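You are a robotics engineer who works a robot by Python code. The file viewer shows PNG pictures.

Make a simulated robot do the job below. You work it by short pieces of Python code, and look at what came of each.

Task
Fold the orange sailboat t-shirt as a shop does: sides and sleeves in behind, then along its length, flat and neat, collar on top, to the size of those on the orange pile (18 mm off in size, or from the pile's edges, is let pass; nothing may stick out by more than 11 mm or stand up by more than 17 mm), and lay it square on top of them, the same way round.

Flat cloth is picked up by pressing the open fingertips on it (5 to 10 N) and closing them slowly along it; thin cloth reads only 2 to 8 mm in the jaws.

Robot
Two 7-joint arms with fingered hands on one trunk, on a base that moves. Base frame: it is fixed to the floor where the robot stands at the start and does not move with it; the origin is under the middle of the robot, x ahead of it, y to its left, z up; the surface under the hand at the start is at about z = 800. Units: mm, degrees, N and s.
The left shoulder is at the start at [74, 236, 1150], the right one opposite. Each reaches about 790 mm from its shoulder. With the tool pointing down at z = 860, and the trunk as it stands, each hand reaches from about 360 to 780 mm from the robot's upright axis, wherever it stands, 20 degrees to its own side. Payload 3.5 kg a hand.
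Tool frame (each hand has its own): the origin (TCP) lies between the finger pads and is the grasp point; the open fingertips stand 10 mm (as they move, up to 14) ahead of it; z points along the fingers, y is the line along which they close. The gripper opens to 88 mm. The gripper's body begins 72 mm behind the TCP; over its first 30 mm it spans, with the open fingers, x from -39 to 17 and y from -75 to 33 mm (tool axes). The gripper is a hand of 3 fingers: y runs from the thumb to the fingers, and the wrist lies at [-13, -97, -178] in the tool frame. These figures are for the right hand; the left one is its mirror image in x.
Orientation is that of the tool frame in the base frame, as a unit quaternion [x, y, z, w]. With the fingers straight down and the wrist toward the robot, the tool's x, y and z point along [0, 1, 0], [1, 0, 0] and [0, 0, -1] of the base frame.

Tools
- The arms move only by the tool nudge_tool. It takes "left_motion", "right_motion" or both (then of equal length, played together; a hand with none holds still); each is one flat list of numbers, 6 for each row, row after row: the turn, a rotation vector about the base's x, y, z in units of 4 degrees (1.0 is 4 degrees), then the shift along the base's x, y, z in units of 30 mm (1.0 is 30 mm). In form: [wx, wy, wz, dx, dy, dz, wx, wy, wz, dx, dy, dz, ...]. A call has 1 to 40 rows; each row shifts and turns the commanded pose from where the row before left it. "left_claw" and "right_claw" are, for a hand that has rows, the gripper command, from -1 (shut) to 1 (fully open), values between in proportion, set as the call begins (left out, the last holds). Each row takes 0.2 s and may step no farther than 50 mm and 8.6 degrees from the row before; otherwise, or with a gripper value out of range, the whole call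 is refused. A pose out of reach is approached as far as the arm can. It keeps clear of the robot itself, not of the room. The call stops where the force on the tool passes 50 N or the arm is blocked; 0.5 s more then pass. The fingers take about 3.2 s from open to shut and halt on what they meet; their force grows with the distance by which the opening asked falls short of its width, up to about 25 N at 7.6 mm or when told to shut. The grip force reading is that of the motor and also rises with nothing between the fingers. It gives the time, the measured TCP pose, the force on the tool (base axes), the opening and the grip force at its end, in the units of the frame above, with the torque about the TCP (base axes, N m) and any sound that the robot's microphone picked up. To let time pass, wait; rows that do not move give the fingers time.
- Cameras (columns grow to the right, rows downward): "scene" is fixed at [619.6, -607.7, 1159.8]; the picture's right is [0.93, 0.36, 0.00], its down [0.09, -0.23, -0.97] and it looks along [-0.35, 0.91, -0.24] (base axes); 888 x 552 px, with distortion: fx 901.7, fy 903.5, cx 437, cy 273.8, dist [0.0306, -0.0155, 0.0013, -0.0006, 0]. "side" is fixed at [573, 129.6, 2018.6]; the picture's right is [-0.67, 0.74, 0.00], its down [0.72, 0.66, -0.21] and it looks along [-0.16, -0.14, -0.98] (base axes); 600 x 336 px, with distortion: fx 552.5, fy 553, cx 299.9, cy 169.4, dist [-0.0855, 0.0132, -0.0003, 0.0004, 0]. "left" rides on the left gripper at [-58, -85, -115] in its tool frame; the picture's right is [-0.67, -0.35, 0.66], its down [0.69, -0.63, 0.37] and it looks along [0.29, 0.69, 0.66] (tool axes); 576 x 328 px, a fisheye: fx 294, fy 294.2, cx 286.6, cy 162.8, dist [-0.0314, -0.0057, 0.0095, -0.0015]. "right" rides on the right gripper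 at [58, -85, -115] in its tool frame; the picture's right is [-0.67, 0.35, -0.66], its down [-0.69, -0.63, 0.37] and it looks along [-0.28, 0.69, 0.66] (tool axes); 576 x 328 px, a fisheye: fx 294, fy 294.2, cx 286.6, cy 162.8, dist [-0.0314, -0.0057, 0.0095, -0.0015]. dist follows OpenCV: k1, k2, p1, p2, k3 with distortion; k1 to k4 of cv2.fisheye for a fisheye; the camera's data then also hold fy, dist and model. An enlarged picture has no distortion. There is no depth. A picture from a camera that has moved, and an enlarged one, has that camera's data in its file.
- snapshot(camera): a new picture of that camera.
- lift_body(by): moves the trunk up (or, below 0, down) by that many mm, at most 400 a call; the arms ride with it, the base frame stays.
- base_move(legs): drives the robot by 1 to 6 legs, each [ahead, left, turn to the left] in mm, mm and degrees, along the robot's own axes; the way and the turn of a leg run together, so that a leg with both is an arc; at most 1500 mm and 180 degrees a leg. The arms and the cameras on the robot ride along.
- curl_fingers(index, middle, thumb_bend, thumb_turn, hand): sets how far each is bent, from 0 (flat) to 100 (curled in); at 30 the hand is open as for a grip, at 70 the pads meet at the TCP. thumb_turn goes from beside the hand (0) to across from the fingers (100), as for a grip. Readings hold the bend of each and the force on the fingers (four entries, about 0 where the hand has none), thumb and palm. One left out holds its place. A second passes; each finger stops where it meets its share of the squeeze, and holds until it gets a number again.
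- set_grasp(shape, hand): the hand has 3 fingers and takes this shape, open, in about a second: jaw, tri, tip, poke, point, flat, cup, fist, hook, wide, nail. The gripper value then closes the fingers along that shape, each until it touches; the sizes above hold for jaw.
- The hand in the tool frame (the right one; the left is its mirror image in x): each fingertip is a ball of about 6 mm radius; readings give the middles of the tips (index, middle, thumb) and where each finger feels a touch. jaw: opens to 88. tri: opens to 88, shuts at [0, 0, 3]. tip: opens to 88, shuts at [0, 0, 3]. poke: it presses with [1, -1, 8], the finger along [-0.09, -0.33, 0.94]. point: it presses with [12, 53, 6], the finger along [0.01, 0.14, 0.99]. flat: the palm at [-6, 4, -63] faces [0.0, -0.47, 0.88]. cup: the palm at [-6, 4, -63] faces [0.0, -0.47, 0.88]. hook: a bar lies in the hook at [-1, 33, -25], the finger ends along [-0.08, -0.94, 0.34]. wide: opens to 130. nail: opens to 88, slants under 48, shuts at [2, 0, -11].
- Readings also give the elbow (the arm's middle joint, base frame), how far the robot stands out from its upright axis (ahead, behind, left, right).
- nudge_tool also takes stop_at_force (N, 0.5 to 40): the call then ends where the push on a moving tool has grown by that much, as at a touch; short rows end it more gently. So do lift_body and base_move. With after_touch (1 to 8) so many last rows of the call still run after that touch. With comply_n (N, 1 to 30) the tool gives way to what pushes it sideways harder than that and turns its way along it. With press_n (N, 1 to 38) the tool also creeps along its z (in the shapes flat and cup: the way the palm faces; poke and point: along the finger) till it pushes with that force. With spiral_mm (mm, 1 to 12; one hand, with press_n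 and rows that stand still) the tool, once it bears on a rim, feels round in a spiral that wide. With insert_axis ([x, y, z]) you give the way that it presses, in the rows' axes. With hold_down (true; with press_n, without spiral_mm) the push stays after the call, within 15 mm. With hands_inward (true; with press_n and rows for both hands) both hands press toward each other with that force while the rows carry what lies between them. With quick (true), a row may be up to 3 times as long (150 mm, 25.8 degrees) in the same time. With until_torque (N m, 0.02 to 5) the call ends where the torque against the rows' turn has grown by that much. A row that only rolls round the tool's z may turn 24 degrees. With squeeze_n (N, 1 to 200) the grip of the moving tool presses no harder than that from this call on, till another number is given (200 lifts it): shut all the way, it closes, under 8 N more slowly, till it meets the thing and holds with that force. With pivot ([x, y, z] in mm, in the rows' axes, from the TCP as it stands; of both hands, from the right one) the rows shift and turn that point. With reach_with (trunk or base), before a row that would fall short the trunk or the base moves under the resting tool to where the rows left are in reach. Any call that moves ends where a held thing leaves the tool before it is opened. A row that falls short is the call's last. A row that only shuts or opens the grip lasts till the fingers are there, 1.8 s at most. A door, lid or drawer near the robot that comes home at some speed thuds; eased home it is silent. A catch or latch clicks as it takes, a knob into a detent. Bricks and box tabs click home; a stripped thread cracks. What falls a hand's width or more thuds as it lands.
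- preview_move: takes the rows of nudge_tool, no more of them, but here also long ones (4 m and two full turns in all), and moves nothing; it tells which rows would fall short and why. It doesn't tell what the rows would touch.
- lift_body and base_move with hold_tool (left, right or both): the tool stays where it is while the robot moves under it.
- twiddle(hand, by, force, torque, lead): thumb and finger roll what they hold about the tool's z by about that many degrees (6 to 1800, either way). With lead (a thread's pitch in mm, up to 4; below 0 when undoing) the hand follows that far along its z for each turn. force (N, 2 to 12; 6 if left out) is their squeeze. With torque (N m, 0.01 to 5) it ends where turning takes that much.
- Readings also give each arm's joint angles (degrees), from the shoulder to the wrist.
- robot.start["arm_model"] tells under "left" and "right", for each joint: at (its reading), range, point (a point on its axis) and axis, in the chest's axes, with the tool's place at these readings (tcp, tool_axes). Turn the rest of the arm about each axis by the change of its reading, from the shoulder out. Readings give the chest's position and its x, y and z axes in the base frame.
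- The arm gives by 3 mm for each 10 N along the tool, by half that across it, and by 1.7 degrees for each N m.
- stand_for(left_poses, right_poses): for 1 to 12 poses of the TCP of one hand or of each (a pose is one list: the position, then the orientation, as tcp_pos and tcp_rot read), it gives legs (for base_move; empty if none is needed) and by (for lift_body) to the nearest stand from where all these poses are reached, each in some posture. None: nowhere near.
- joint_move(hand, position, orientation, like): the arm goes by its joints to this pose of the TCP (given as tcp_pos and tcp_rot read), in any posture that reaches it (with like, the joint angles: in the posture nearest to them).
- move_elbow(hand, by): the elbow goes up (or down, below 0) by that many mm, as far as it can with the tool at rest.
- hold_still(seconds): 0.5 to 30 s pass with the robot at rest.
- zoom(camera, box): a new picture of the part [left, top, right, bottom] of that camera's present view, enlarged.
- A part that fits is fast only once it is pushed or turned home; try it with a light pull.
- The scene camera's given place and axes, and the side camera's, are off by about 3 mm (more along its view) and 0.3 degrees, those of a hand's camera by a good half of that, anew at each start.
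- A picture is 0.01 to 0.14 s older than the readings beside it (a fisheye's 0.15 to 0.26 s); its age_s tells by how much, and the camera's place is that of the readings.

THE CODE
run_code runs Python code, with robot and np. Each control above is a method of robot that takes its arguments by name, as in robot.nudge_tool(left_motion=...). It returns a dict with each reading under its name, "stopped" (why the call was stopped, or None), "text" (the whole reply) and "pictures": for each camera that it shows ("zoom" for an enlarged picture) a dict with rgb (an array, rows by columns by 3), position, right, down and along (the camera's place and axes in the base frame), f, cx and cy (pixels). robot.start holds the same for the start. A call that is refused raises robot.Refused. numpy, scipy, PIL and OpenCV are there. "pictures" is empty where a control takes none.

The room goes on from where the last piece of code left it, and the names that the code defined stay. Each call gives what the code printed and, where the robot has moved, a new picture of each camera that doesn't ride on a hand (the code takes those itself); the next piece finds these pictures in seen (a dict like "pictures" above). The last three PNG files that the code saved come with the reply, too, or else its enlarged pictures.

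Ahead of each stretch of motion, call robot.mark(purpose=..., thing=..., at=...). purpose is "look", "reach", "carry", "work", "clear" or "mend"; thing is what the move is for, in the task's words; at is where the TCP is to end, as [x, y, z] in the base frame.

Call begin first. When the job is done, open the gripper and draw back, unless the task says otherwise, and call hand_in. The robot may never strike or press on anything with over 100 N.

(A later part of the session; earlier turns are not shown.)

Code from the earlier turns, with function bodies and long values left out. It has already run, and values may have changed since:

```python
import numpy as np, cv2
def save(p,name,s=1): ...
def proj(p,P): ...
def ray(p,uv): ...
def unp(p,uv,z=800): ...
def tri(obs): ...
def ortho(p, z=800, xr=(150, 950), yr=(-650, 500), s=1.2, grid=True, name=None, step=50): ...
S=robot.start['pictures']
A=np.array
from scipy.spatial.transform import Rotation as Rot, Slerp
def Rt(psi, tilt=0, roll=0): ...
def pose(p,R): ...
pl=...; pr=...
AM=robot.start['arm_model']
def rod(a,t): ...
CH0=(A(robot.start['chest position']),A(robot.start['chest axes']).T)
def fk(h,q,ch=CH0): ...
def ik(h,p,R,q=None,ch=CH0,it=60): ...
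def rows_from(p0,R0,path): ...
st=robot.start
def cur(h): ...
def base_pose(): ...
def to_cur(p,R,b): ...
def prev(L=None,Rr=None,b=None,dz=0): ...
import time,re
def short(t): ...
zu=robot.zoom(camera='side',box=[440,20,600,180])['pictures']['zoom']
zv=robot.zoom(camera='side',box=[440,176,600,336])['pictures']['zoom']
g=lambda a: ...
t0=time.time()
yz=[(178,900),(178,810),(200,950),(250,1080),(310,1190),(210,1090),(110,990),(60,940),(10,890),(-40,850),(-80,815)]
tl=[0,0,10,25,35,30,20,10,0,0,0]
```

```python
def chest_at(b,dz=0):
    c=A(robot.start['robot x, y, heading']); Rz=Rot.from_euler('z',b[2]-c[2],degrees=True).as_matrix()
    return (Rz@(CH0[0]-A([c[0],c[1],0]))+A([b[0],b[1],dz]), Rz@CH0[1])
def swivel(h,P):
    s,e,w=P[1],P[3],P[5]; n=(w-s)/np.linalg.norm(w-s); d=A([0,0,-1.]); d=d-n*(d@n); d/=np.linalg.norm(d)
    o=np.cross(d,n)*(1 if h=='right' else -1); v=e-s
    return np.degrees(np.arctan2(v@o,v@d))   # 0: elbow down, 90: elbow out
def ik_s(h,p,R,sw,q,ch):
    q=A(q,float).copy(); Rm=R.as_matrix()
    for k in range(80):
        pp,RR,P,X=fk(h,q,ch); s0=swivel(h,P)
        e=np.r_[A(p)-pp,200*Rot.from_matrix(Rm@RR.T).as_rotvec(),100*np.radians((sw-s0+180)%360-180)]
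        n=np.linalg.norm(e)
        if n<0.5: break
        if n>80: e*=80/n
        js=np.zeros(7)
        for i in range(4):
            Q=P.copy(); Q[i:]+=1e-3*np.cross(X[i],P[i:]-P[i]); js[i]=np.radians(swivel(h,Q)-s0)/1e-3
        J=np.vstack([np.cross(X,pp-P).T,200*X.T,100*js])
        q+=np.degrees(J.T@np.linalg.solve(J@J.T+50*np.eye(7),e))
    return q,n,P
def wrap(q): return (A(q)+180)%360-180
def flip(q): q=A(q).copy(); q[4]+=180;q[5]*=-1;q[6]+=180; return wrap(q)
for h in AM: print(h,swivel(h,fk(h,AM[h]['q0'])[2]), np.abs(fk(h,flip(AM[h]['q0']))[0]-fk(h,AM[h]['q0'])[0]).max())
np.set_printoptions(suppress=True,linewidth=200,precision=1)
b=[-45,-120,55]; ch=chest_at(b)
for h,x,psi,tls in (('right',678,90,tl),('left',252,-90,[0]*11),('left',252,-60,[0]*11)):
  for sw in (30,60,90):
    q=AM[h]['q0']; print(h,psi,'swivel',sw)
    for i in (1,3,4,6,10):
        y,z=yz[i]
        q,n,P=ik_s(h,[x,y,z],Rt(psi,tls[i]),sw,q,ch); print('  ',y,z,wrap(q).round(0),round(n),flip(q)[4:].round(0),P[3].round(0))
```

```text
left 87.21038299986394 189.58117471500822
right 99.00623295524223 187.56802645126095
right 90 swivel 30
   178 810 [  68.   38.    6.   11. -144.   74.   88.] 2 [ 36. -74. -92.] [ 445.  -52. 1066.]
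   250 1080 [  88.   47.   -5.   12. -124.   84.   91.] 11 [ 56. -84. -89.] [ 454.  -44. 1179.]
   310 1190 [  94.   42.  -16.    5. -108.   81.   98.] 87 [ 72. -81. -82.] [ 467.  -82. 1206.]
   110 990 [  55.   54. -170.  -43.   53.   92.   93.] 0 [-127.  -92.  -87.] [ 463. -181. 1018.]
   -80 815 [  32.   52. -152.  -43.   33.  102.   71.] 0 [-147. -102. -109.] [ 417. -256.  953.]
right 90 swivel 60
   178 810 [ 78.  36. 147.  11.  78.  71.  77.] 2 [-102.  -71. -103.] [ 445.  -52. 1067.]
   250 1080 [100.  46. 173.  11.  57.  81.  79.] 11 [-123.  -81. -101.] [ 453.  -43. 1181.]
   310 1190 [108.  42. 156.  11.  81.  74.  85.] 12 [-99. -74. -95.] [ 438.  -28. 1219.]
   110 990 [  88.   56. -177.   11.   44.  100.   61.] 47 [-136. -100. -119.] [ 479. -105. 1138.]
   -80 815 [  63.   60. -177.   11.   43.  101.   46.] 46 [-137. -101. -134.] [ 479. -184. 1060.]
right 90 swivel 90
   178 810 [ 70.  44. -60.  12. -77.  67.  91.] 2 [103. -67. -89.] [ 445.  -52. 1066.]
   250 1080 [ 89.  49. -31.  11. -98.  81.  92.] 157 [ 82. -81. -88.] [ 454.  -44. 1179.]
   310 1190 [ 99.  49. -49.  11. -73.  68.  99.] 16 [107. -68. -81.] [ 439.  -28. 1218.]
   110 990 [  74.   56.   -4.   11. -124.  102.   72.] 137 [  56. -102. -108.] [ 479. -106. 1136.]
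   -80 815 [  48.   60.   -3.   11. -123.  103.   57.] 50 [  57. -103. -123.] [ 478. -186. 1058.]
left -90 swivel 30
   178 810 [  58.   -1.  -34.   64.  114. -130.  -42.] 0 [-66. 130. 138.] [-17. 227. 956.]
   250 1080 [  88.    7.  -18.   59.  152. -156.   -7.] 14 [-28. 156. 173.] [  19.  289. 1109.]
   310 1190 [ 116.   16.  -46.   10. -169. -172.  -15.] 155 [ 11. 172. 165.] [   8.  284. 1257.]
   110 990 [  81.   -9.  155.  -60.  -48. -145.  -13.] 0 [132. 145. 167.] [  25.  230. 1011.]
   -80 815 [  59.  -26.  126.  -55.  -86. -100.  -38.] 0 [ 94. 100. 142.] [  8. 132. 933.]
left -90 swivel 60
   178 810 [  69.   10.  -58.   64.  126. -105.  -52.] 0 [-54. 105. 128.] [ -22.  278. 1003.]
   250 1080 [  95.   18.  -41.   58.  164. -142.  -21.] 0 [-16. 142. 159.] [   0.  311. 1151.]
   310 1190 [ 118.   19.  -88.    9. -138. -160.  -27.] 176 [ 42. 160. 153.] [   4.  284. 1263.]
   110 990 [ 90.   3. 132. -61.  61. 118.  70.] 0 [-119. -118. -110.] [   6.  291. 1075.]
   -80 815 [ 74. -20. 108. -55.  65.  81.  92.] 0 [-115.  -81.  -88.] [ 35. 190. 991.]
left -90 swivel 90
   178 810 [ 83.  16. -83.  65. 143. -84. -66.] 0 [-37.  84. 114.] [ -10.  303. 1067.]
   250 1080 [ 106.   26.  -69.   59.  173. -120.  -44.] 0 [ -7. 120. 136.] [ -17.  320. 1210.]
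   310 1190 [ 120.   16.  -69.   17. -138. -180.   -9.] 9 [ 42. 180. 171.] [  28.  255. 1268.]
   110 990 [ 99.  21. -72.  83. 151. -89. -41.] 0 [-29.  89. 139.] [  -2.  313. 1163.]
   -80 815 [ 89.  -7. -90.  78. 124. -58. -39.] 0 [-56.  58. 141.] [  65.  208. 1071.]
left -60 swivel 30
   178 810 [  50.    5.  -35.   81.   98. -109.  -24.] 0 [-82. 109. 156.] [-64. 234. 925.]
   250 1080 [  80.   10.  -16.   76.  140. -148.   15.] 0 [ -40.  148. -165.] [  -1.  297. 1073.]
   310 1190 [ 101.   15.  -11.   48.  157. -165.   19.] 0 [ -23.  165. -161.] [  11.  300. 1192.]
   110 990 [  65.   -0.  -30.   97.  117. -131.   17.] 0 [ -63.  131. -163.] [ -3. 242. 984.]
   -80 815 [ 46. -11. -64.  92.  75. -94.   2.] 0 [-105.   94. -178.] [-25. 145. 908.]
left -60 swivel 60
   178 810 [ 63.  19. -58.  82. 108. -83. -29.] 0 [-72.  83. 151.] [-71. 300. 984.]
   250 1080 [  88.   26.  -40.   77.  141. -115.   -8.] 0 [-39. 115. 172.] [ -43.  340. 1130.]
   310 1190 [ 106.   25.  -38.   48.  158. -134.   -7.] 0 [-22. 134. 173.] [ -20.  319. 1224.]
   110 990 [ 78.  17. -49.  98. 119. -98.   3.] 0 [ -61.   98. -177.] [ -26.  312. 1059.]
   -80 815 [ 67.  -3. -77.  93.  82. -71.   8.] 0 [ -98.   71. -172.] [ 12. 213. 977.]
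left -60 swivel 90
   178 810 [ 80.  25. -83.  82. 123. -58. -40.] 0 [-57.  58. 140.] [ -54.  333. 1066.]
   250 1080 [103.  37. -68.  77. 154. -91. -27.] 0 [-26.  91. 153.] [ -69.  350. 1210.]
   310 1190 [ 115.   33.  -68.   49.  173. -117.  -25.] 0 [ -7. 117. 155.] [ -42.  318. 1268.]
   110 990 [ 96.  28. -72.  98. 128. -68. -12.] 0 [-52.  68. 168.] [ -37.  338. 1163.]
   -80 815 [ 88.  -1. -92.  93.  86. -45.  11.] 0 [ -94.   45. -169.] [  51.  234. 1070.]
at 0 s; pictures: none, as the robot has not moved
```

```python
rng=np.random.default_rng(0)
def sols(h,p,R,ch,N=40):
    m=AM[h]; out=[]
    for k in range(N):
        q0=m['rg'][:,0]+(m['rg'][:,1]-m['rg'][:,0])*(0.15+0.7*rng.random(7)); q0[:4]=m['q0'][:4]+rng.normal(0,20,4); q0[3]=rng.uniform(40,120)
        q,n,P=ik(h,p,R,q0,ch,it=50)
        if n<1: out.append((swivel(h,P),q,P))
    out.sort(key=lambda t:(t[1][5]>0,t[0])); return out
def show(h,p,R,ch,N=30):
    o=sols(h,p,R,ch,N); print(h,p,len(o)); last=None
    for s,q,P in o:
        if last is None or abs(s-last[0])>15 or (q[5]>0)!=last[1]:
            print('    sw',round(s),q.round(0),P[3].round(0)); last=(s,q[5]>0)
b=[-45,-100,55]; ch=chest_at(b)
show('right',[678,178,810],Rt(90),ch); show('right',[678,310,1190],Rt(90,40),ch); show('right',[678,-80,815],Rt(90,0),ch)
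show('right',[590,-20,815],Rt(90,0),ch)
ch=CH0
show('right',[690,-80,810],Rt(0),ch);show('right',[400,-80,810],Rt(0),ch);show('right',[400,-80,830],Rt(0,60),ch)
```

```text
right [678, 178, 810] 30
    sw 70 [ 61.  49. -38.  28. 118. -68. -43.] [ 461.  -80. 1051.]
    sw 85 [ 64.  52. -55.  28. 133. -64. -46.] [ 464.  -80. 1062.]
    sw 101 [ 68.  54. -71.  28. 147. -60. -50.] [ 468.  -79. 1073.]
    sw 146 [  80.   52. -122.   28. -161.  -55.  -65.] [ 466.  -57. 1101.]
    sw 165 [  84.   49. -143.   28. -138.  -56.  -71.] [ 462.  -45. 1107.]
    sw -36 [ 66.  28.  65.  28. 155.  90.  76.] [ 427.  -24. 1032.]
    sw 44 [  59.   44.  -11.   27. -127.   76.   96.] [ 452.  -72. 1036.]
    sw 66 [  60.   48.  -34.   28. -103.   69.   99.] [ 460.  -80. 1048.]
    sw 98 [ 67.  53. -69.  28. -67.  60.  98.] [ 467.  -79. 1072.]
    sw 122 [ 74.  54. -95.  28. -39.  56.  94.] [ 469.  -71. 1088.]
    sw 142 [  79.   52. -118.   28.  -15.   55.   87.] [ 467.  -60. 1100.]
    sw 165 [  84.   49. -144.   28.   13.   56.   79.] [ 461.  -45. 1108.]
right [678, 310, 1190] 30
    sw -72 [ 101.   49.  -94.    5. -162.  -72.  -51.] [ 439.   -6. 1208.]
    sw -27 [ 103.   48. -140.    5. -116.  -73.  -53.] [ 444.  -12. 1199.]
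    sw 39 [ 93.  50. -21.  17. 125. -72. -42.] [ 452.  -26. 1200.]
    sw 58 [ 94.  52. -40.  18. 142. -69. -44.] [ 454.  -31. 1202.]
    sw 129 [ 105.   54. -117.   18. -142.  -65.  -57.] [ 450.  -31. 1223.]
    sw 148 [ 108.   53. -138.   18. -121.  -67.  -60.] [ 447.  -28. 1227.]
    sw 66 [ 95.  53. -49.  17. -66.  68.  97.] [ 454.  -31. 1205.]
    sw 101 [101.  55. -87.  18. -27.  64.  93.] [ 454.  -34. 1216.]
    sw 118 [ 104.   55. -106.   19.   -9.   64.   89.] [ 452.  -34. 1222.]
    sw 141 [ 107.   53. -131.   17.   16.   66.   85.] [ 448.  -29. 1226.]
right [678, -80, 815] 29
    sw 85 [ 10.  74.  -6.  64. 132. -72. -48.] [ 444. -312. 1053.]
    sw 107 [ 17.  85. -30.  65. 150. -60. -59.] [ 458. -307. 1100.]
    sw 146 [  72.   91. -118.   65. -161.  -50.  -91.] [ 480. -249. 1175.]
    sw 116 [ 24.  88. -44.  65. -50.  56.  85.] [ 463. -300. 1119.]
    sw 132 [ 47.  93. -81.  66. -27.  51.  74.] [ 473. -276. 1152.]
    sw 149 [  77.   90. -124.   65.   -3.   51.   59.] [ 481. -242. 1179.]
right [590, -20, 815] 29
    sw 63 [  3.  58.  12.  91. 105. -80. -21.] [ 402. -322.  980.]
    sw 118 [ 21.  95. -45.  92. 141. -34. -50.] [ 458. -311. 1148.]
    sw 145 [  97.   93. -140.   92. -162.  -25. -101.] [ 475. -244. 1217.]
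    sw -58 [ 63.   8.  97.  93.  95. 155.   2.] [349.  15. 970.]
    sw 115 [ 16.  93. -38.  92. -62.  36. 115.] [ 456. -317. 1138.]
    sw 130 [ 55.  98. -88.  93. -33.  27.  97.] [ 467. -286. 1182.]
right [690, -80, 810] 23
    sw 13 [ 63.   2.  -6.  46.  19. -73.  44.] [ 322. -188.  983.]
    sw 60 [ 71.  17. -49.  47.  50. -67.  63.] [ 349. -241. 1023.]
    sw 77 [ 76.  21. -65.  47.  60. -62.  68.] [ 359. -248. 1047.]
    sw 94 [ 82.  23. -82.  47.  70. -56.  72.] [ 367. -249. 1074.]
    sw 110 [ 88.  23. -97.  47.  78. -49.  75.] [ 373. -241. 1098.]
    sw 126 [  94.   21. -112.   47.   88.  -41.   76.] [ 376. -227. 1120.]
    sw 159 [ 103.   14. -143.   46.  116.  -26.   70.] [ 375. -185. 1150.]
    sw 96 [  83.   23.  -83.   47. -139.   55. -137.] [ 368. -248. 1077.]
    sw 120 [  92.   22. -106.   47. -118.   44. -127.] [ 375. -233. 1113.]
    sw 139 [  98.   19. -125.   47. -100.   35. -122.] [ 377. -212. 1135.]
right [400, -80, 810] 11
    sw -22 [   3.  -18.  -20.  124.    5. -104.   39.] [  52. -136.  855.]
    sw -6 [   8.   -6.  -25.  125.   16. -112.   56.] [  79. -196.  840.]
    sw 11 [  16.    8.  -32.  125.   28. -119.   75.] [ 120. -260.  843.]
    sw 43 [  33.   29.  -50.  126.   47. -123.  106.] [ 209. -349.  898.]
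    sw 79 [  61.   43.  -79.  127.   57. -111.  132.] [ 307. -378. 1018.]
    sw 109 [  89.   42. -107.  127.   58.  -94.  150.] [ 360. -335. 1131.]
    sw 139 [ 112.   29. -130.  126.   54.  -76.  167.] [ 372. -243. 1223.]
    sw 73 [  56.   42.  -73.  127.  162.  114. -126.] [ 294. -380.  997.]
right [400, -80, 830] 19
    sw -32 [ -22.   -7.  -29.  113. -126.  -22.  119.] [ -72. -187.  868.]
    sw -9 [-11.   9. -40. 114. -92. -43. 106.] [ -30. -267.  849.]
    sw 6 [ -3.  18. -49. 114. -77. -59. 107.] [  14. -313.  848.]
    sw 31 [ 15.  30. -67. 115. -55. -88. 119.] [ 108. -364.  867.]
    sw 49 [  30.   34.  -82.  115.  -38. -109.  132.] [ 179. -373.  894.]
    sw 71 [  48.   34. -101.  115.   -9. -137.  157.] [ 258. -354.  937.]
    sw -49 [-29. -20. -22. 113. -16.  16. -17.] [ -82. -121.  894.]
    sw -15 [-14.   5. -37. 114.  62.  37. -93.] [ -44. -248.  852.]
    sw 24 [   9.   27.  -61.  115.   73.   79. -110.] [  77. -353.  859.]
    sw 70 [  48.   34. -100.  115.   67.  136. -127.] [ 256. -355.  936.]
at 0 s; pictures: none, as the robot has not moved
```

```python
def track(h,path,q,ch,sw=None):
    out=[]
    for p,R in path:
        q,n,P=ik(h,p,R,q,ch); out.append((q.copy(),n,P[3]))
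    return out
yz=[(180,900),(180,810),(200,950),(245,1080),(300,1185),(200,1095),(100,1005),(50,960),(0,915),(-50,868),(-100,822)]
tlR=[0,0,10,25,35,30,25,25,25,25,25]; psR=[85,85,82,72,65,75,85,90,90,90,90]
for b in ([-45,-100,55],[-45,-130,55],[-45,-130,62],[-45,-100,45]):
    ch=chest_at(b)
    Rr=[([678,y,z],Rt(ps,t)) for (y,z),t,ps in zip(yz,tlR,psR)]
    o=track('right',Rr,[64,52,-55,28,133,-64,-46],ch)
    print(b,'R elbow',[round(x[0][3]) for x in o],'err',max(round(x[1]) for x in o), 'end',o[-1][0].round(0))
    away=[([560,-330,1000],Rt(0))]*len(yz)
    for psL,tlL in (([-80,-80,-70,-55,-50,-55,-60,-65,-70,-70,-70],[0]*7+[-5,-10,-15,-20]),([-70,-70,-60,-50,-45,-50,-55,-60,-60,-60,-60],[0]*11),([-85,-85,-70,-55,-45,-50,-60,-70,-80,-85,-85],[0]*11)):
        L=[to_cur([252,y,z],Rt(ps,t),b) for (y,z),t,ps in zip(yz,tlL,psL)]
        print('   ',psL[0],short(prev(L,away)))
```

```text
[-45, -100, 55] R elbow [49, 35, 57, 67, 62, 75, 75, 70, 68, 63, 53] err 0 end [  3.  68.   3.  53. 161. -78. -73.]
    -80 left rows 11 : the arm would meet the robot's body, short by 45.0 mm and 4.0 degrees
    -70 every row is in reach
    -85 every row is in reach
[-45, -130, 55] R elbow [39, 11, 50, 61, 54, 70, 72, 69, 68, 63, 55] err 1 end [  6.  68.  -0.  55. 159. -73. -72.]
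    -80 left rows 11 : the arm would meet the robot's body, short by 11.0 mm and 1.0 degrees
    -70 every row is in reach
    -85 every row is in reach
[-45, -130, 62] R elbow [52, 40, 60, 69, 64, 77, 76, 72, 70, 66, 57] err 0 end [ -9.  67.  14.  57. 160. -75. -73.]
    -80 left rows 11 : the arm would meet the robot's body, short by 57.0 mm and 4.0 degrees
    -70 every row is in reach
    -85 every row is in reach
[-45, -100, 45] R elbow [11, 18, 37, 52, 44, 63, 66, 63, 62, 57, 48] err 15 end [ 26.  65. -17.  48. 159. -78. -72.]
    -80 every row is in reach
    -70 every row is in reach
    -85 every row is in reach
at 0 s; pictures: scene, side
```

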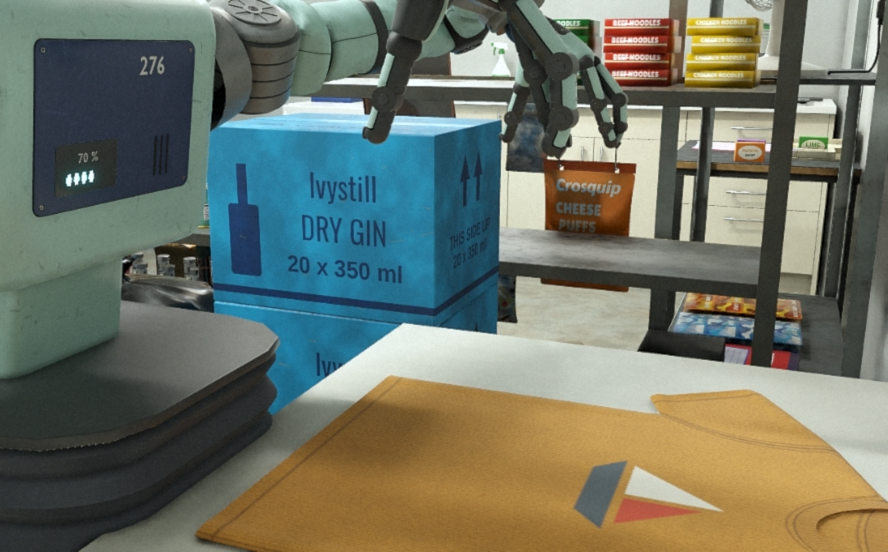

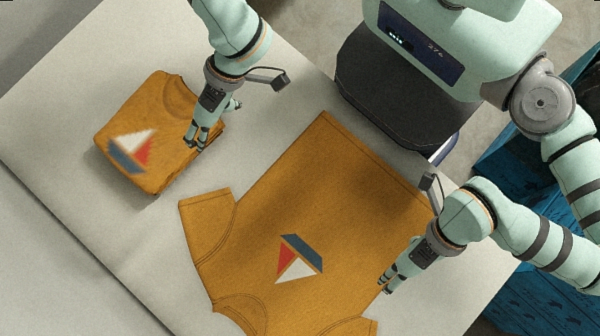

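```python
def brief(r):
    global st
    st={**st,**{k:v for k,v in r.items() if k!='pictures'}}
    print('t',r.get('t'),'stopped',r.get('stopped'),'base',st['robot x, y, heading'],'chest',st['chest position'])
    for h in ('left','right'):
        R=Rot.from_quat(st[h+'_tcp_rot']).as_matrix()
        print(' ',h,st[h+'_tcp_pos'],'y',R[:,1].round(2).tolist(),'z',R[:,2].round(2).tolist(),'F',st[h+'_ft_force'],'open',st[h+'_opening'],'grip',st[h+'_finger_force'],'q',np.round(st[h+'_joint angles']).astype(int).tolist())
    for l in r['text'].split('\n'):
        if re.search('short|sound|stop|bump|left the|block',l): print('  !',l)
    return r
def arc_leg(D,th):
    t=np.radians(th); k=np.sinc(t/2/np.pi)
    v=Rot.from_euler('z',-t/2).apply([D[0],D[1],0])[:2]/k
    return [float(v[0]),float(v[1]),float(th)]
legs=[[-43,0,0],arc_leg([0,-101],55)]; print(legs)
robot.mark(purpose='reach',thing='orange sailboat t-shirt',at=[678,180,810])
r=brief(robot.base_move(legs=legs)); print(r['text'])
```

```text
[[-43, 0, 0], [-48.4765199741425, -93.12252844808846, 55.0]]
t 3.2 stopped None base [-47.1, -100.7, 54.5] chest [-35.0, -87.0, 1143.3]
  left [15.2, 372.4, 1077.3] y [0.58, 0.81, -0.0] z [-0.0, -0.0, -1.0] F [-1.5, 0.8, 0.5] open 87.6 grip 0.1 q [75, 85, -39, 137, 110, -107, 105]
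  right [352.6, 182.4, 1115.3] y [0.58, 0.81, -0.0] z [-0.0, -0.0, -1.0] F [-0.4, -1.2, -0.3] open 87.6 grip 0.1 q [108, 74, -70, 125, -131, 101, -134]
t: 3.2
left_tcp_pos: [15.2, 372.4, 1077.3]
left_tcp_rot: [0.306, 0.952, -0.001, -0.001]
left_ft_force: [-1.5, 0.8, 0.5]
left_wrist_torque: [-0.01, -0.04, -0.09]
left_opening: 87.6
left_finger_force: 0.1
left_shape: jaw
left_bend: [30.0, 30.0, 30.0, 97.0]
left_finger forces: [0.0, 0.0, 0.0, 0.0, 0.0, 0.0]
left_fingertips: [[-5.2, 49.0, 2.3], [9.2, 49.5, 3.1], [1.0, -50.3, 0.8]]
left_joint angles: [74.6, 85.2, -38.8, 137.4, 110.5, -106.8, 104.9]
left_elbow: [-326.0, 365.0, 1198.0]
right_tcp_pos: [352.6, 182.4, 1115.3]
right_tcp_rot: [0.306, 0.952, -0.002, -0.001]
right_ft_force: [-0.4, -1.2, -0.3]
right_wrist_torque: [0.26, -0.13, -0.21]
right_opening: 87.6
right_finger_force: 0.1
right_shape: jaw
right_bend: [30.0, 30.0, 30.0, 97.0]
right_finger forces: [0.1, 0.0, 0.0, 0.0, 0.0, 0.1]
right_fingertips: [[4.7, 48.5, 1.7], [-8.1, 50.1, 2.4], [-0.3, -49.6, 0.9]]
right_joint angles: [108.3, 74.4, -70.5, 125.1, -131.1, 100.9, -134.3]
right_elbow: [469.0, -140.0, 1269.0]
trunk travel left (down, up): [-221.0, 234.0]
robot x, y, heading: [-47.1, -100.7, 54.5]
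stands out: [520.0, 250.0, 560.0, 500.0]
chest position: [-35.0, -87.0, 1143.3]
chest axes: [[0.5763, 0.8038, -0.1475], [-0.8127, 0.5827, 0.0], [0.0859, 0.1199, 0.9891]]
at 3 s; pictures: scene, side
```

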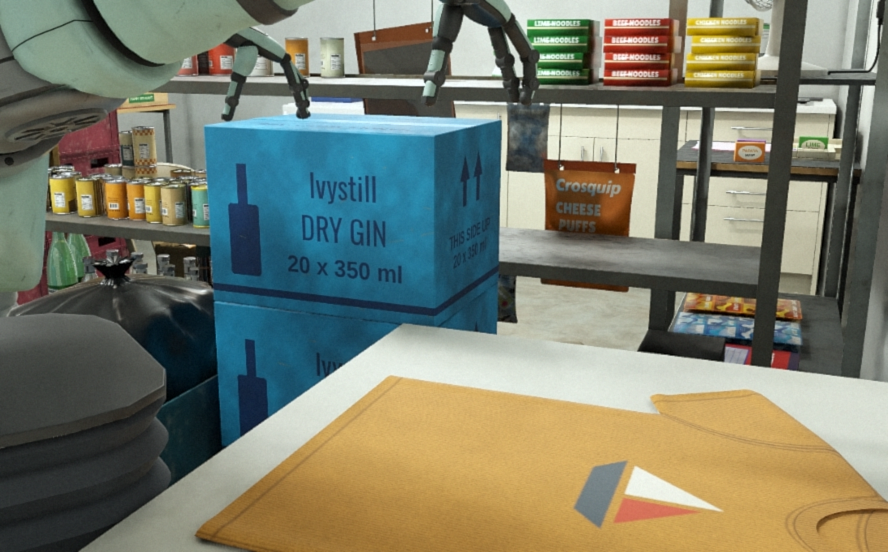

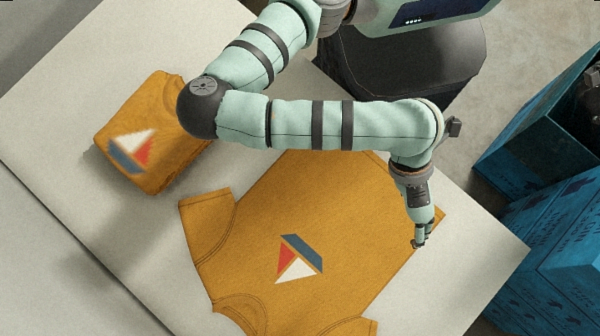

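```python
def chest(): return (A(st['chest position'],float),A(st['chest axes'],float).T)
ch=chest()
for tgt in ([678,180,900],[640,160,930]):
    q1,n,P=ik('right',tgt,Rt(87),[64,52,-55,40,133,-64,-46],ch); print(tgt,q1.round(0),n)
    q0=A(st['right_joint angles'])
    for s in np.linspace(0,1,11):
        p,R,P,X=fk('right',q0+(q1-q0)*s,ch); print('  ',p.round(0),'cam',(p+R@A([58,-85,-115])).round(0),'wrist',P[5].round(0))
zp=robot.zoom(camera='side',box=[80,60,240,205])['pictures']['zoom']
sd=robot.snapshot(camera='side')['pictures']['side']
ortho(sd,z=805,xr=(150,800),yr=(-300,480),s=1.6,name='o1.png')
```

```text
[678, 180, 900] [ 70.  62. -60.  45. 129. -65. -28.] 0.044545594342878934
   [ 351.  180. 1118.] cam [ 254.  144. 1233.] wrist [ 305.   93. 1295.]
   [ 301.  199. 1112.] cam [ 269.  171. 1260.] wrist [ 340.  118. 1293.]
   [ 266.  232. 1147.] cam [ 309.  202. 1292.] wrist [ 379.  137. 1287.]
   [ 275.  278. 1210.] cam [ 379.  230. 1312.] wrist [ 420.  152. 1275.]
   [ 344.  327. 1268.] cam [ 470.  245. 1304.] wrist [ 462.  162. 1258.]
   [ 462.  358. 1286.] cam [ 559.  240. 1260.] wrist [ 505.  165. 1236.]
   [ 594.  357. 1246.] cam [ 623.  216. 1191.] wrist [ 547.  162. 1211.]
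   [ 695.  322. 1157.] cam [ 650.  181. 1116.] wrist [ 587.  153. 1181.]
   [ 739.  269. 1047.] cam [ 646.  146. 1056.] wrist [ 624.  136. 1148.]
   [725. 217. 954.] cam [ 628.  120. 1023.] wrist [ 657.  113. 1114.]
   [678. 180. 900.] cam [ 616.   98. 1015.] wrist [ 686.   83. 1078.]
[640, 160, 930] [ 68.  74. -62.  68. 125. -59. -16.] 0.11013074855099234
   [ 351.  180. 1118.] cam [ 254.  144. 1233.] wrist [ 305.   93. 1295.]
   [ 300.  189. 1106.] cam [ 266.  163. 1254.] wrist [ 337.  110. 1289.]
   [ 260.  210. 1134.] cam [ 302.  187. 1281.] wrist [ 371.  122. 1280.]
   [ 259.  247. 1190.] cam [ 364.  211. 1297.] wrist [ 407.  131. 1266.]
   [ 313.  291. 1244.] cam [ 445.  224. 1287.] wrist [ 444.  136. 1250.]
   [ 414.  325. 1266.] cam [ 525.  219. 1246.] wrist [ 481.  136. 1231.]
   [ 533.  332. 1238.] cam [ 583.  196. 1184.] wrist [ 517.  132. 1209.]
   [ 632.  308. 1163.] cam [ 608.  162. 1118.] wrist [ 553.  122. 1186.]
   [ 682.  260. 1067.] cam [ 604.  127. 1069.] wrist [ 587.  107. 1160.]
   [679. 205. 981.] cam [ 588.   99. 1045.] wrist [ 618.   87. 1134.]
   [640. 160. 930.] cam [ 578.   78. 1045.] wrist [ 647.   63. 1108.]
at 3 s; pictures: o1.png
```

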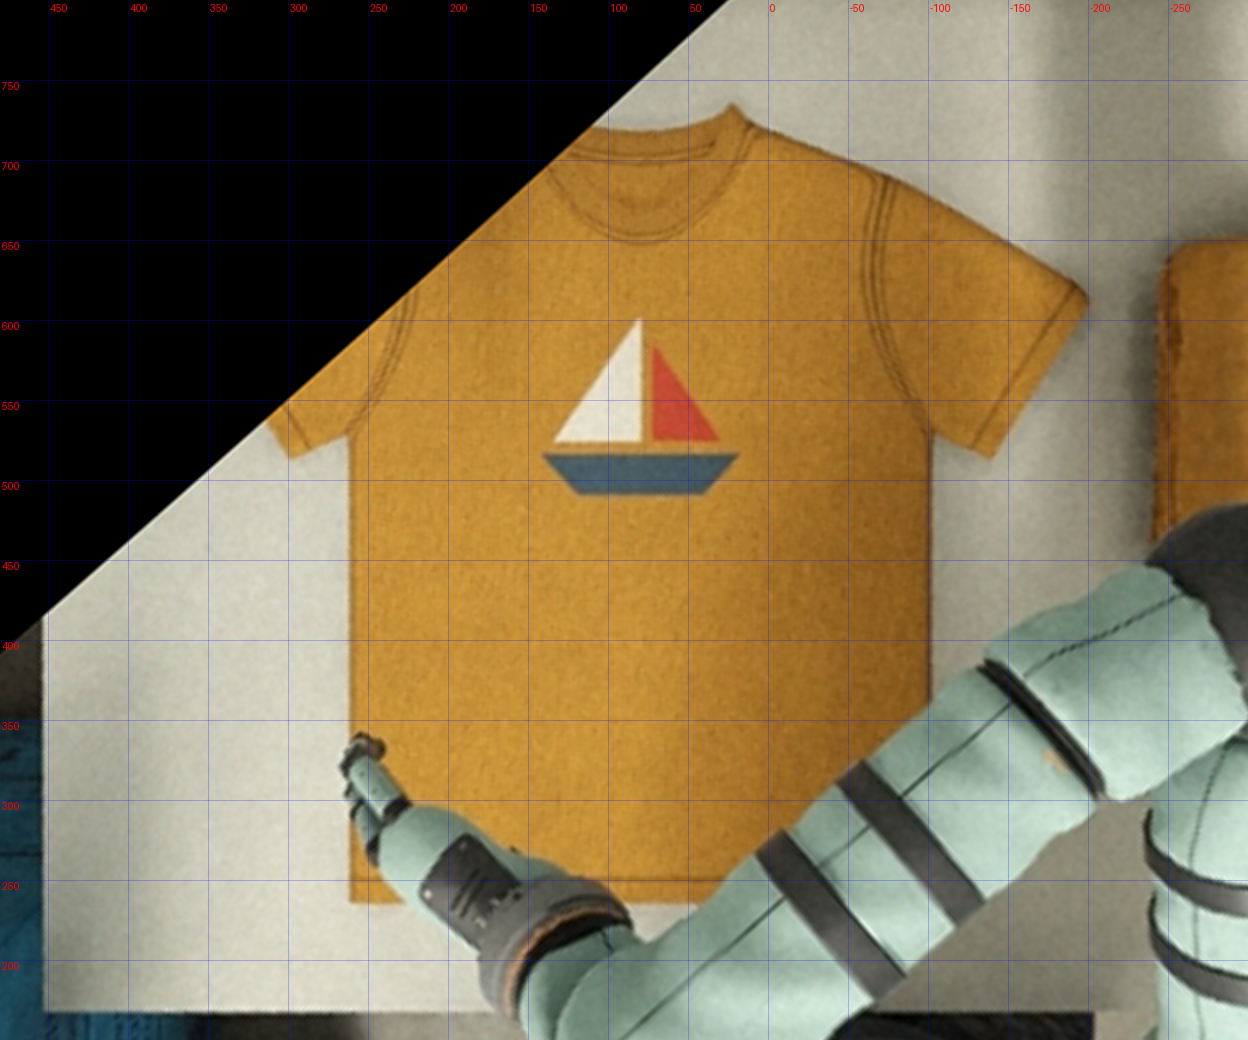

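```python
q1,n,P=ik('right',[670,175,905],Rt(87),[64,52,-55,40,133,-64,-46],ch); print(q1.round(0))
try:
    r=brief(robot.joint_move(hand='right',position=[670,175,905],orientation=[float(v) for v in Rt(87).as_quat()],like=[float(v) for v in q1]))
    print(st['right_elbow'])
except robot.Refused as e: print('refused',e)
```

```text
[ 69.  65. -60.  51. 128. -63. -25.]
t 7.7 stopped None base [-47.2, -100.6, 54.4] chest [-34.1, -86.4, 1143.3]
  left [16.2, 372.3, 1077.3] y [0.58, 0.81, -0.0] z [-0.0, -0.0, -1.0] F [0.5, 1.3, -0.7] open 87.6 grip 0.0 q [75, 85, -39, 138, 111, -107, 105]
  right [671.6, 175.1, 902.9] y [0.06, 1.0, -0.0] z [-0.0, 0.0, -1.0] F [-1.4, 2.1, -2.0] open 87.6 grip 0.2 q [67, 65, -56, 52, 125, -64, -23]
[488.0, -140.0, 1110.0]
at 8 s; pictures: scene, side
```

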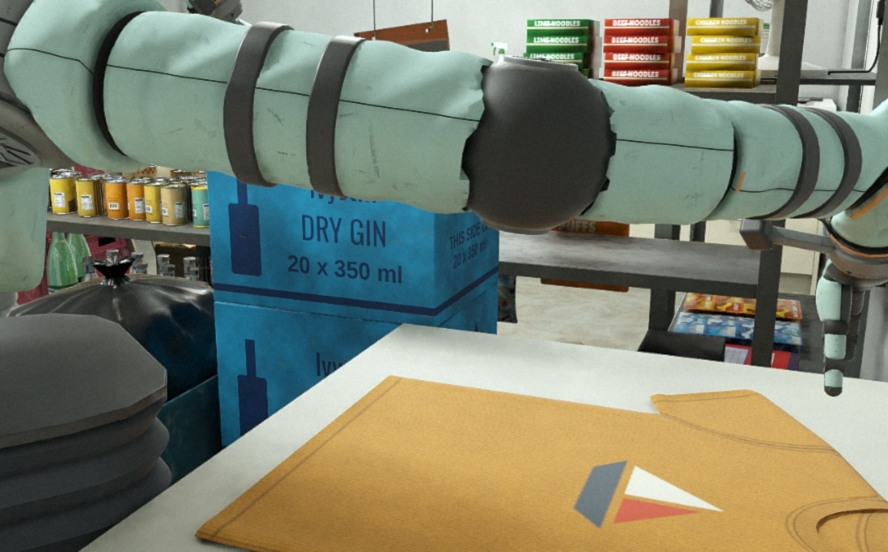

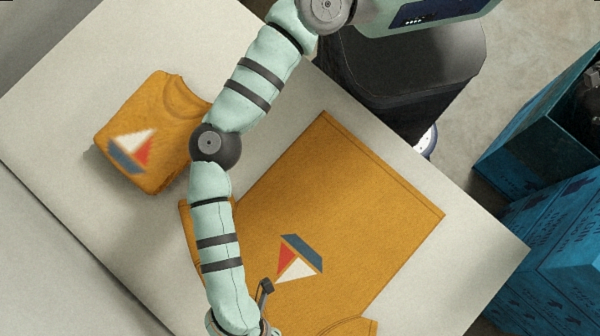

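```python
from scipy.interpolate import PchipInterpolator
def dense(wps,n,tt=None,ease=True):
    # wps: list of (p,R), first = start; returns n poses along a smooth path
    P=A([w[0] for w in wps],float); Rs=Rot.concatenate([w[1] for w in wps])
    if tt is None: tt=knots(wps)
    u=np.arange(1,n+1)/n
    if ease: u=0.55*u+0.45*(3*u*u-2*u**3)
    pp=PchipInterpolator(tt,P)(u); RR=Slerp(tt,Rs)(np.clip(u,0,1))
    return [(pp[i],RR[i]) for i in range(n)]
def seglen(wps): return A([max(np.linalg.norm(A(b[0],float)-A(a[0],float)),np.degrees((b[1]*a[1].inv()).magnitude())*5,1e-3) for a,b in zip(wps,wps[1:])])
def knots(wps): d=seglen(wps); return np.r_[0,np.cumsum(d)]/d.sum()
def plan(L=None,Rr=None,step=30,n=None,ease=True):
    W={h:[cur(h)]+list(P) for h,P in (('left',L),('right',Rr)) if P is not None}
    same=len(W)==2 and len(W['left'])==len(W['right'])
    if same:
        d=np.maximum(seglen(W['left']),seglen(W['right'])); tt=np.r_[0,np.cumsum(d)]/d.sum(); tot=d.sum(); tt[-1]=1
    else: tt=None; tot=max(seglen(w).sum() for w in W.values())
    if n is None: n=int(min(40,max(2,np.ceil(tot/step))))
    return {h+'_motion':rows_from(*cur(h),dense(w,n,tt,ease)) for h,w in W.items()}
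def pv(kw):
    t=robot.preview_move(**{k:v for k,v in kw.items() if k.endswith('_motion')})['text']
    return short(' | '.join(l for l in t.split('\n') if 'fingertips at' not in l))
def go(L=None,Rr=None,step=30,n=None,ease=True,check=True,**kw):
    m=plan(L,Rr,step,n,ease)
    if check:
        t=pv(m)
        if 'every row' not in t: print('NOT RUN:',t); return None
    return brief(robot.nudge_tool(**m,**kw))
psL=[-85,-85,-70,-55,-45,-50,-60,-70,-80,-85,-85]
tlL=[0,0,0,0,0,0,0,0,-5,-10,-15]
L=[([150,290,1030],Rt(-15))]+[([254,y,z],Rt(ps,t)) for (y,z),t,ps in zip(yz,tlL,psL)]
Rr=[([675,178,902],Rt(87))]+[([678,y,z],Rt(ps,t)) for (y,z),t,ps in zip(yz,tlR,psR)]
print(short(prev(L,Rr)))
print(pv(plan(L,Rr,n=40)))
```

```text
left rows 12 : the arm would meet the robot's body, short by 23.0 mm and 2.0 degrees
left rows 40 : the arm would meet the robot's body, short by 23.0 mm and 2.0 degrees
at 8 s; pictures: scene, side
```

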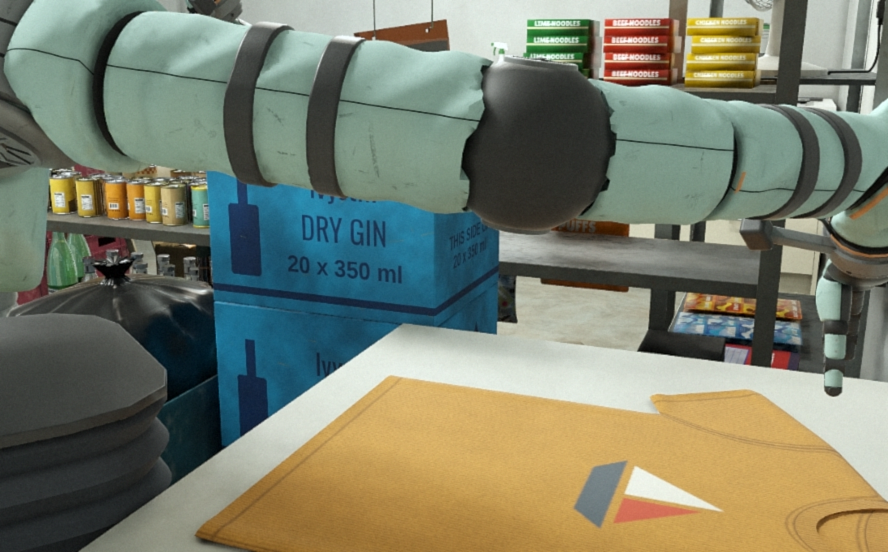

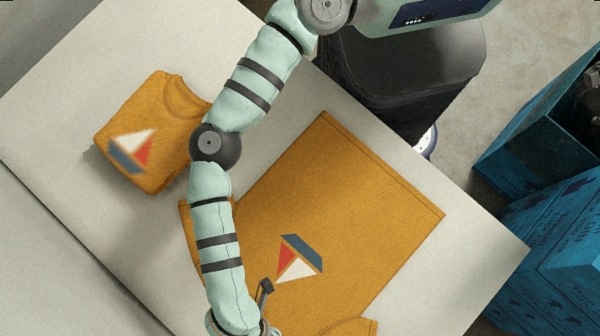

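```python
def claw(mm): return float(mm/44-1)
robot.mark(purpose='reach',thing='orange sailboat t-shirt, left fold line at hem and shoulder',at=[255,180,810])
r=go(L=[([150,290,1030],Rt(-15)),([245,190,900],Rt(-78)),([255,180,832],Rt(-85))],
     Rr=[([674,177,885],Rt(87)),([677,179,855],Rt(86)),([678,180,832],Rt(86))],step=32,left_claw=claw(56),right_claw=claw(56))
print(st['left_fingertips'],st['right_fingertips'])
def hands(name='h.png',s=1.8):
    global pl,pr
    pl=robot.snapshot(camera='left')['pictures']['left']; pr=robot.snapshot(camera='right')['pictures']['right']
    save(np.vstack([pl['rgb'],pr['rgb']]),name,s)
hands()
a=ortho(pl,z=806,xr=(180,380),yr=(60,300),s=3,step=20); b=ortho(pr,z=806,xr=(580,780),yr=(60,300),s=3,step=20)
save(np.hstack([a,b]),'o1.png')
```

```text
t 13.8 stopped None base [-47.2, -100.6, 54.4] chest [-32.7, -86.8, 1143.3]
  left [253.5, 179.3, 833.2] y [0.09, -1.0, 0.0] z [0.0, -0.0, -1.0] F [0.0, 0.5, 0.6] open 57.2 grip 0.0 q [64, 10, -49, 75, 121, -110, -38]
  right [675.6, 179.9, 833.6] y [0.06, 1.0, -0.0] z [-0.0, -0.0, -1.0] F [-0.5, 0.9, -0.7] open 56.0 grip 0.0 q [63, 57, -53, 42, 124, -60, -32]
[[-4.8, 34.4, 4.2], [9.1, 34.6, 3.1], [0.6, -33.4, 3.3]] [[5.3, 34.7, 3.9], [-8.9, 33.6, 2.5], [0.7, -35.3, 1.2]]
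at 14 s; pictures: scene, side, h.png, o1.png
```

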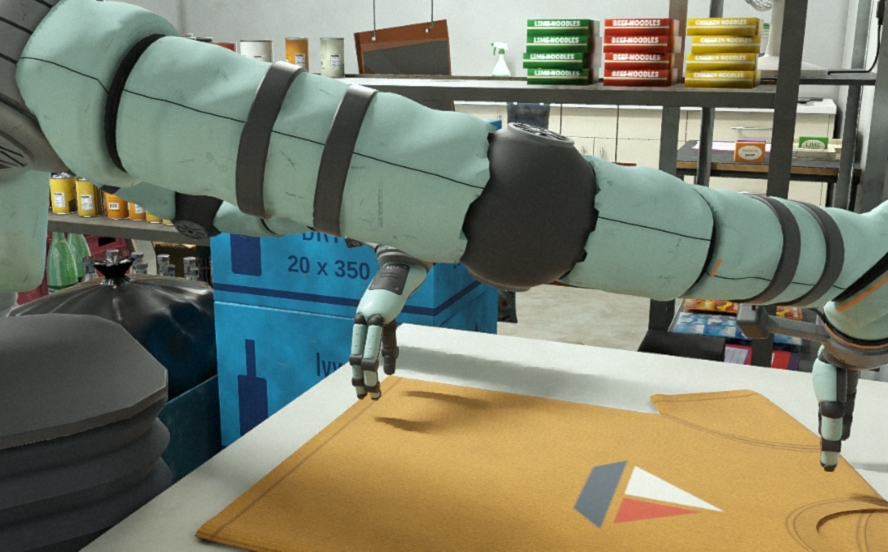

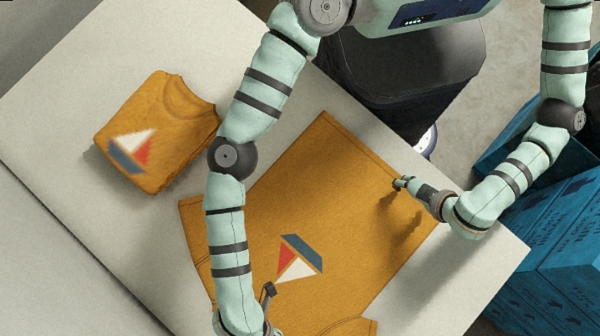

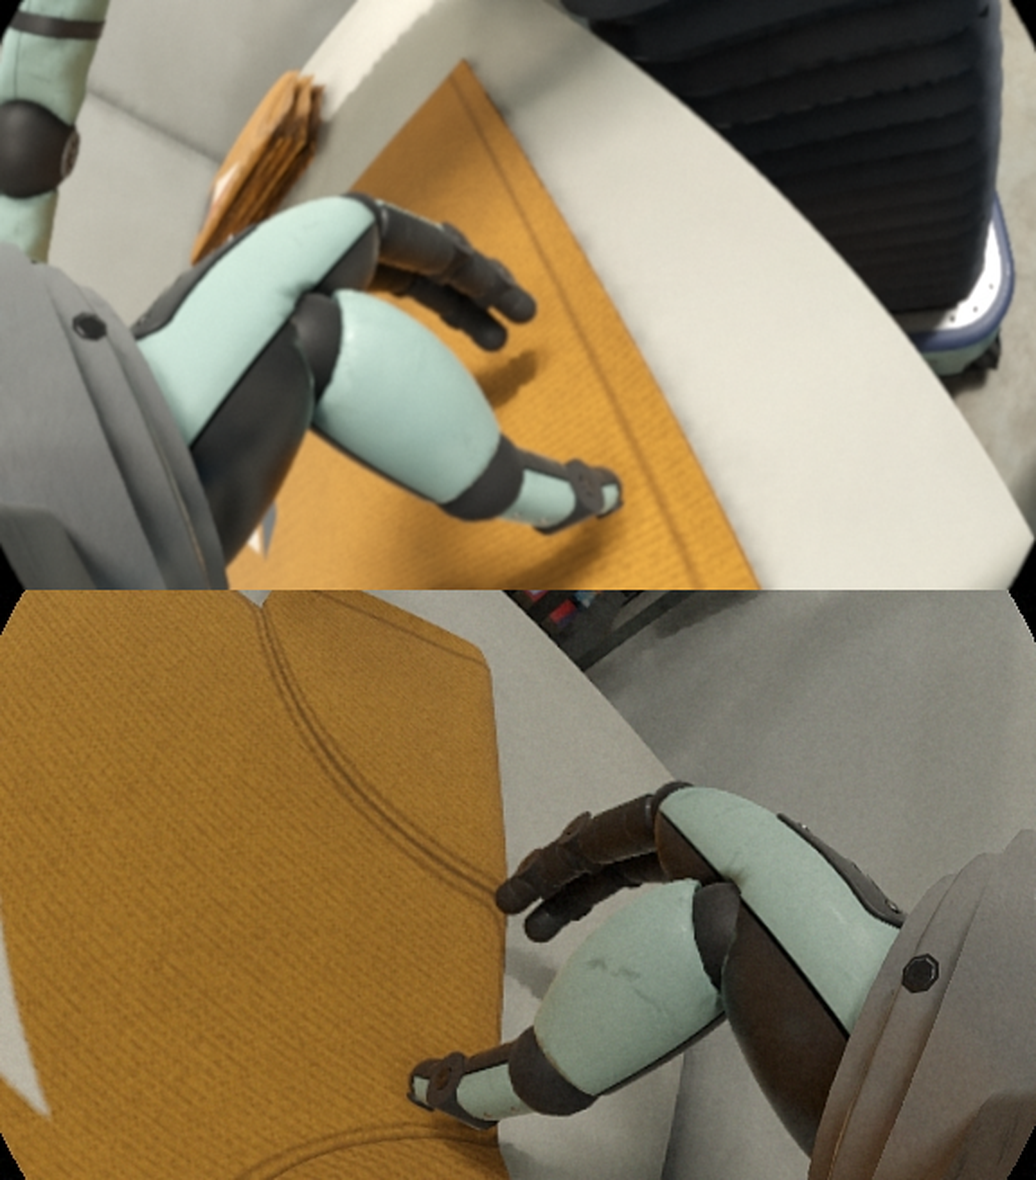

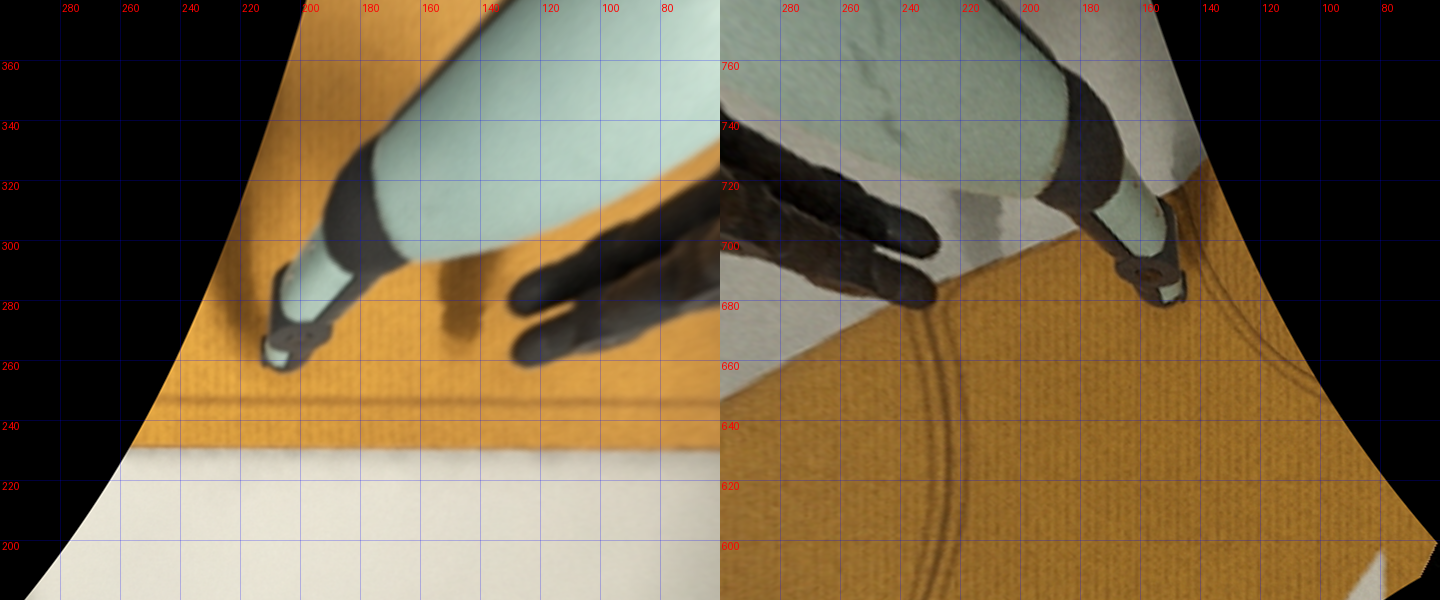

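```python
def still(n): return [0.0]*(6*n)
r=go(L=[([252,180,818],Rt(-85))],Rr=[([676,180,818],Rt(86))],n=3,check=False)
r=brief(robot.nudge_tool(left_motion=still(4),right_motion=still(4),press_n=7))
print(st['left_fingertips'],st['right_fingertips'],st['left_finger forces'],st['right_finger forces'])
print(r['text'][:600])
```

```text
t 15.1 stopped None base [-47.2, -100.6, 54.4] chest [-32.6, -86.8, 1143.3]
  left [252.2, 179.9, 818.1] y [0.09, -1.0, 0.0] z [-0.0, -0.0, -1.0] F [-2.0, -0.1, 1.3] open 57.2 grip 0.0 q [62, 10, -49, 74, 119, -110, -41]
  right [676.4, 180.0, 818.1] y [0.07, 1.0, 0.0] z [0.0, 0.0, -1.0] F [-1.3, 1.5, 0.5] open 56.0 grip 0.2 q [62, 55, -53, 40, 123, -59, -34]
t 16.4 stopped None base [-47.2, -100.6, 54.4] chest [-33.6, -87.2, 1143.4]
  left [251.3, 179.7, 814.0] y [0.09, -1.0, 0.0] z [0.0, -0.0, -1.0] F [-2.2, 0.6, 2.3] open 57.2 grip 0.1 q [62, 10, -50, 73, 118, -109, -41]
  right [676.4, 179.8, 810.9] y [0.07, 1.0, 0.01] z [0.0, 0.01, -1.0] F [-1.4, -0.1, 4.7] open 56.0 grip 0.0 q [62, 54, -52, 37, 124, -59, -36]
[[-4.8, 34.4, 4.2], [9.1, 34.6, 3.1], [0.6, -33.4, 3.3]] [[5.3, 34.7, 3.9], [-8.9, 33.6, 2.5], [0.7, -35.3, 1.2]] [0.0, 0.0, 0.1, 0.0, 0.1, 0.0] [0.0, 0.1, 0.0, 0.0, 0.0, 0.1]
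t: 16.4
left_tcp_pos: [251.3, 179.7, 814.0]
left_tcp_rot: [0.999, 0.043, 0.0, 0.002]
left_ft_force: [-2.2, 0.6, 2.3]
left_mean force: [-2.45, 0.28, 1.65]
left_wrist_torque: [0.1, -0.31, 0.32]
left_opening: 57.2
left_finger_force: 0.1
left_shape: jaw
left_bend: [44.0, 45.0, 44.0, 99.0]
left_finger forces: [0.0, 0.0, 0.1, 0.0, 0.1, 0.0]
left_fingertips: [[-4.8, 34.4, 4.2], [9.1, 34.6, 3.1], [0.6, -33.4, 3.3]]
left_joint angles: [61.9, 9.8, -49.5, 73.0, 118.4, -109.3, -41.4]
left_elbow: [-33.0, 285.0, 973.0]
right_tcp_pos: [676.4, 179.8, 810.9]
right_tcp_rot: [0.036, 0.999, 0.003, 0.002]
right_ft
at 16 s; pictures: scene, side
```

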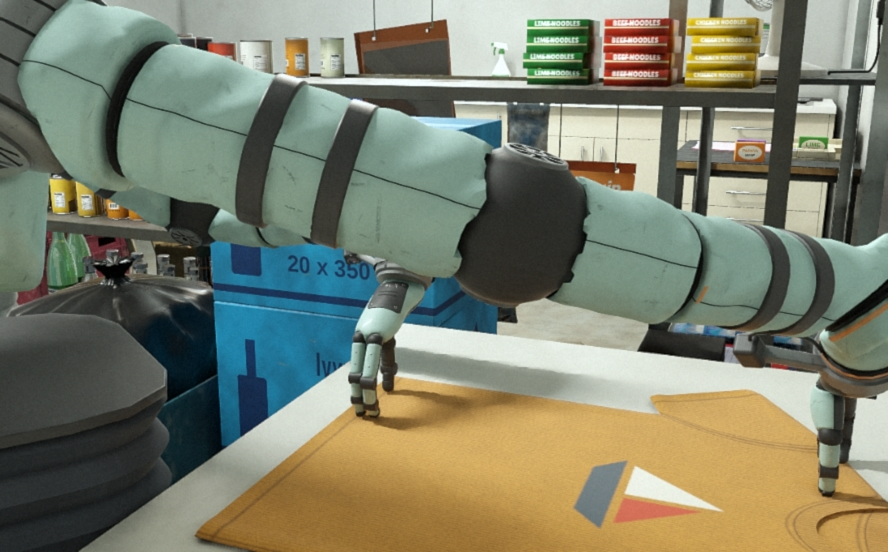

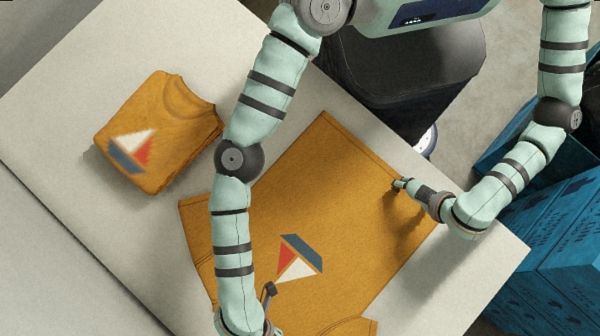

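```python
r=brief(robot.nudge_tool(left_motion=still(7),right_motion=still(7),press_n=7))
print(st['left_fingertips'],st['right_fingertips'],st['left_finger forces'],st['right_finger forces'])
print([l for l in r['text'].split('\n') if 'mean' in l or 'touch' in l or 'press' in l])
```

```text
t 18.3 stopped None base [-47.2, -100.6, 54.4] chest [-34.2, -87.5, 1143.3]
  left [251.9, 180.0, 811.0] y [0.09, -1.0, -0.0] z [-0.0, -0.0, -1.0] F [-4.1, -1.3, 5.8] open 53.6 grip 0.0 q [62, 10, -50, 72, 118, -109, -42]
  right [675.6, 180.5, 810.7] y [0.07, 1.0, 0.0] z [0.0, 0.0, -1.0] F [-1.5, 0.5, 4.2] open 35.2 grip 2.4 q [62, 53, -52, 37, 124, -59, -36]
[[-4.9, 34.0, 3.3], [9.1, 34.6, 3.1], [0.1, -34.7, 2.0]] [[4.5, 21.9, 2.5], [-9.2, 22.9, 3.0], [1.7, -21.0, 1.5]] [0.1, 0.0, 0.0, 0.1, 0.1, 0.1] [0.0, 0.0, 0.0, 0.0, 0.0, 0.1]
['left_mean force: [-2.08, -0.21, 4.5]', 'right_mean force: [-1.51, -0.02, 6.57]']
at 18 s; pictures: scene, side
```

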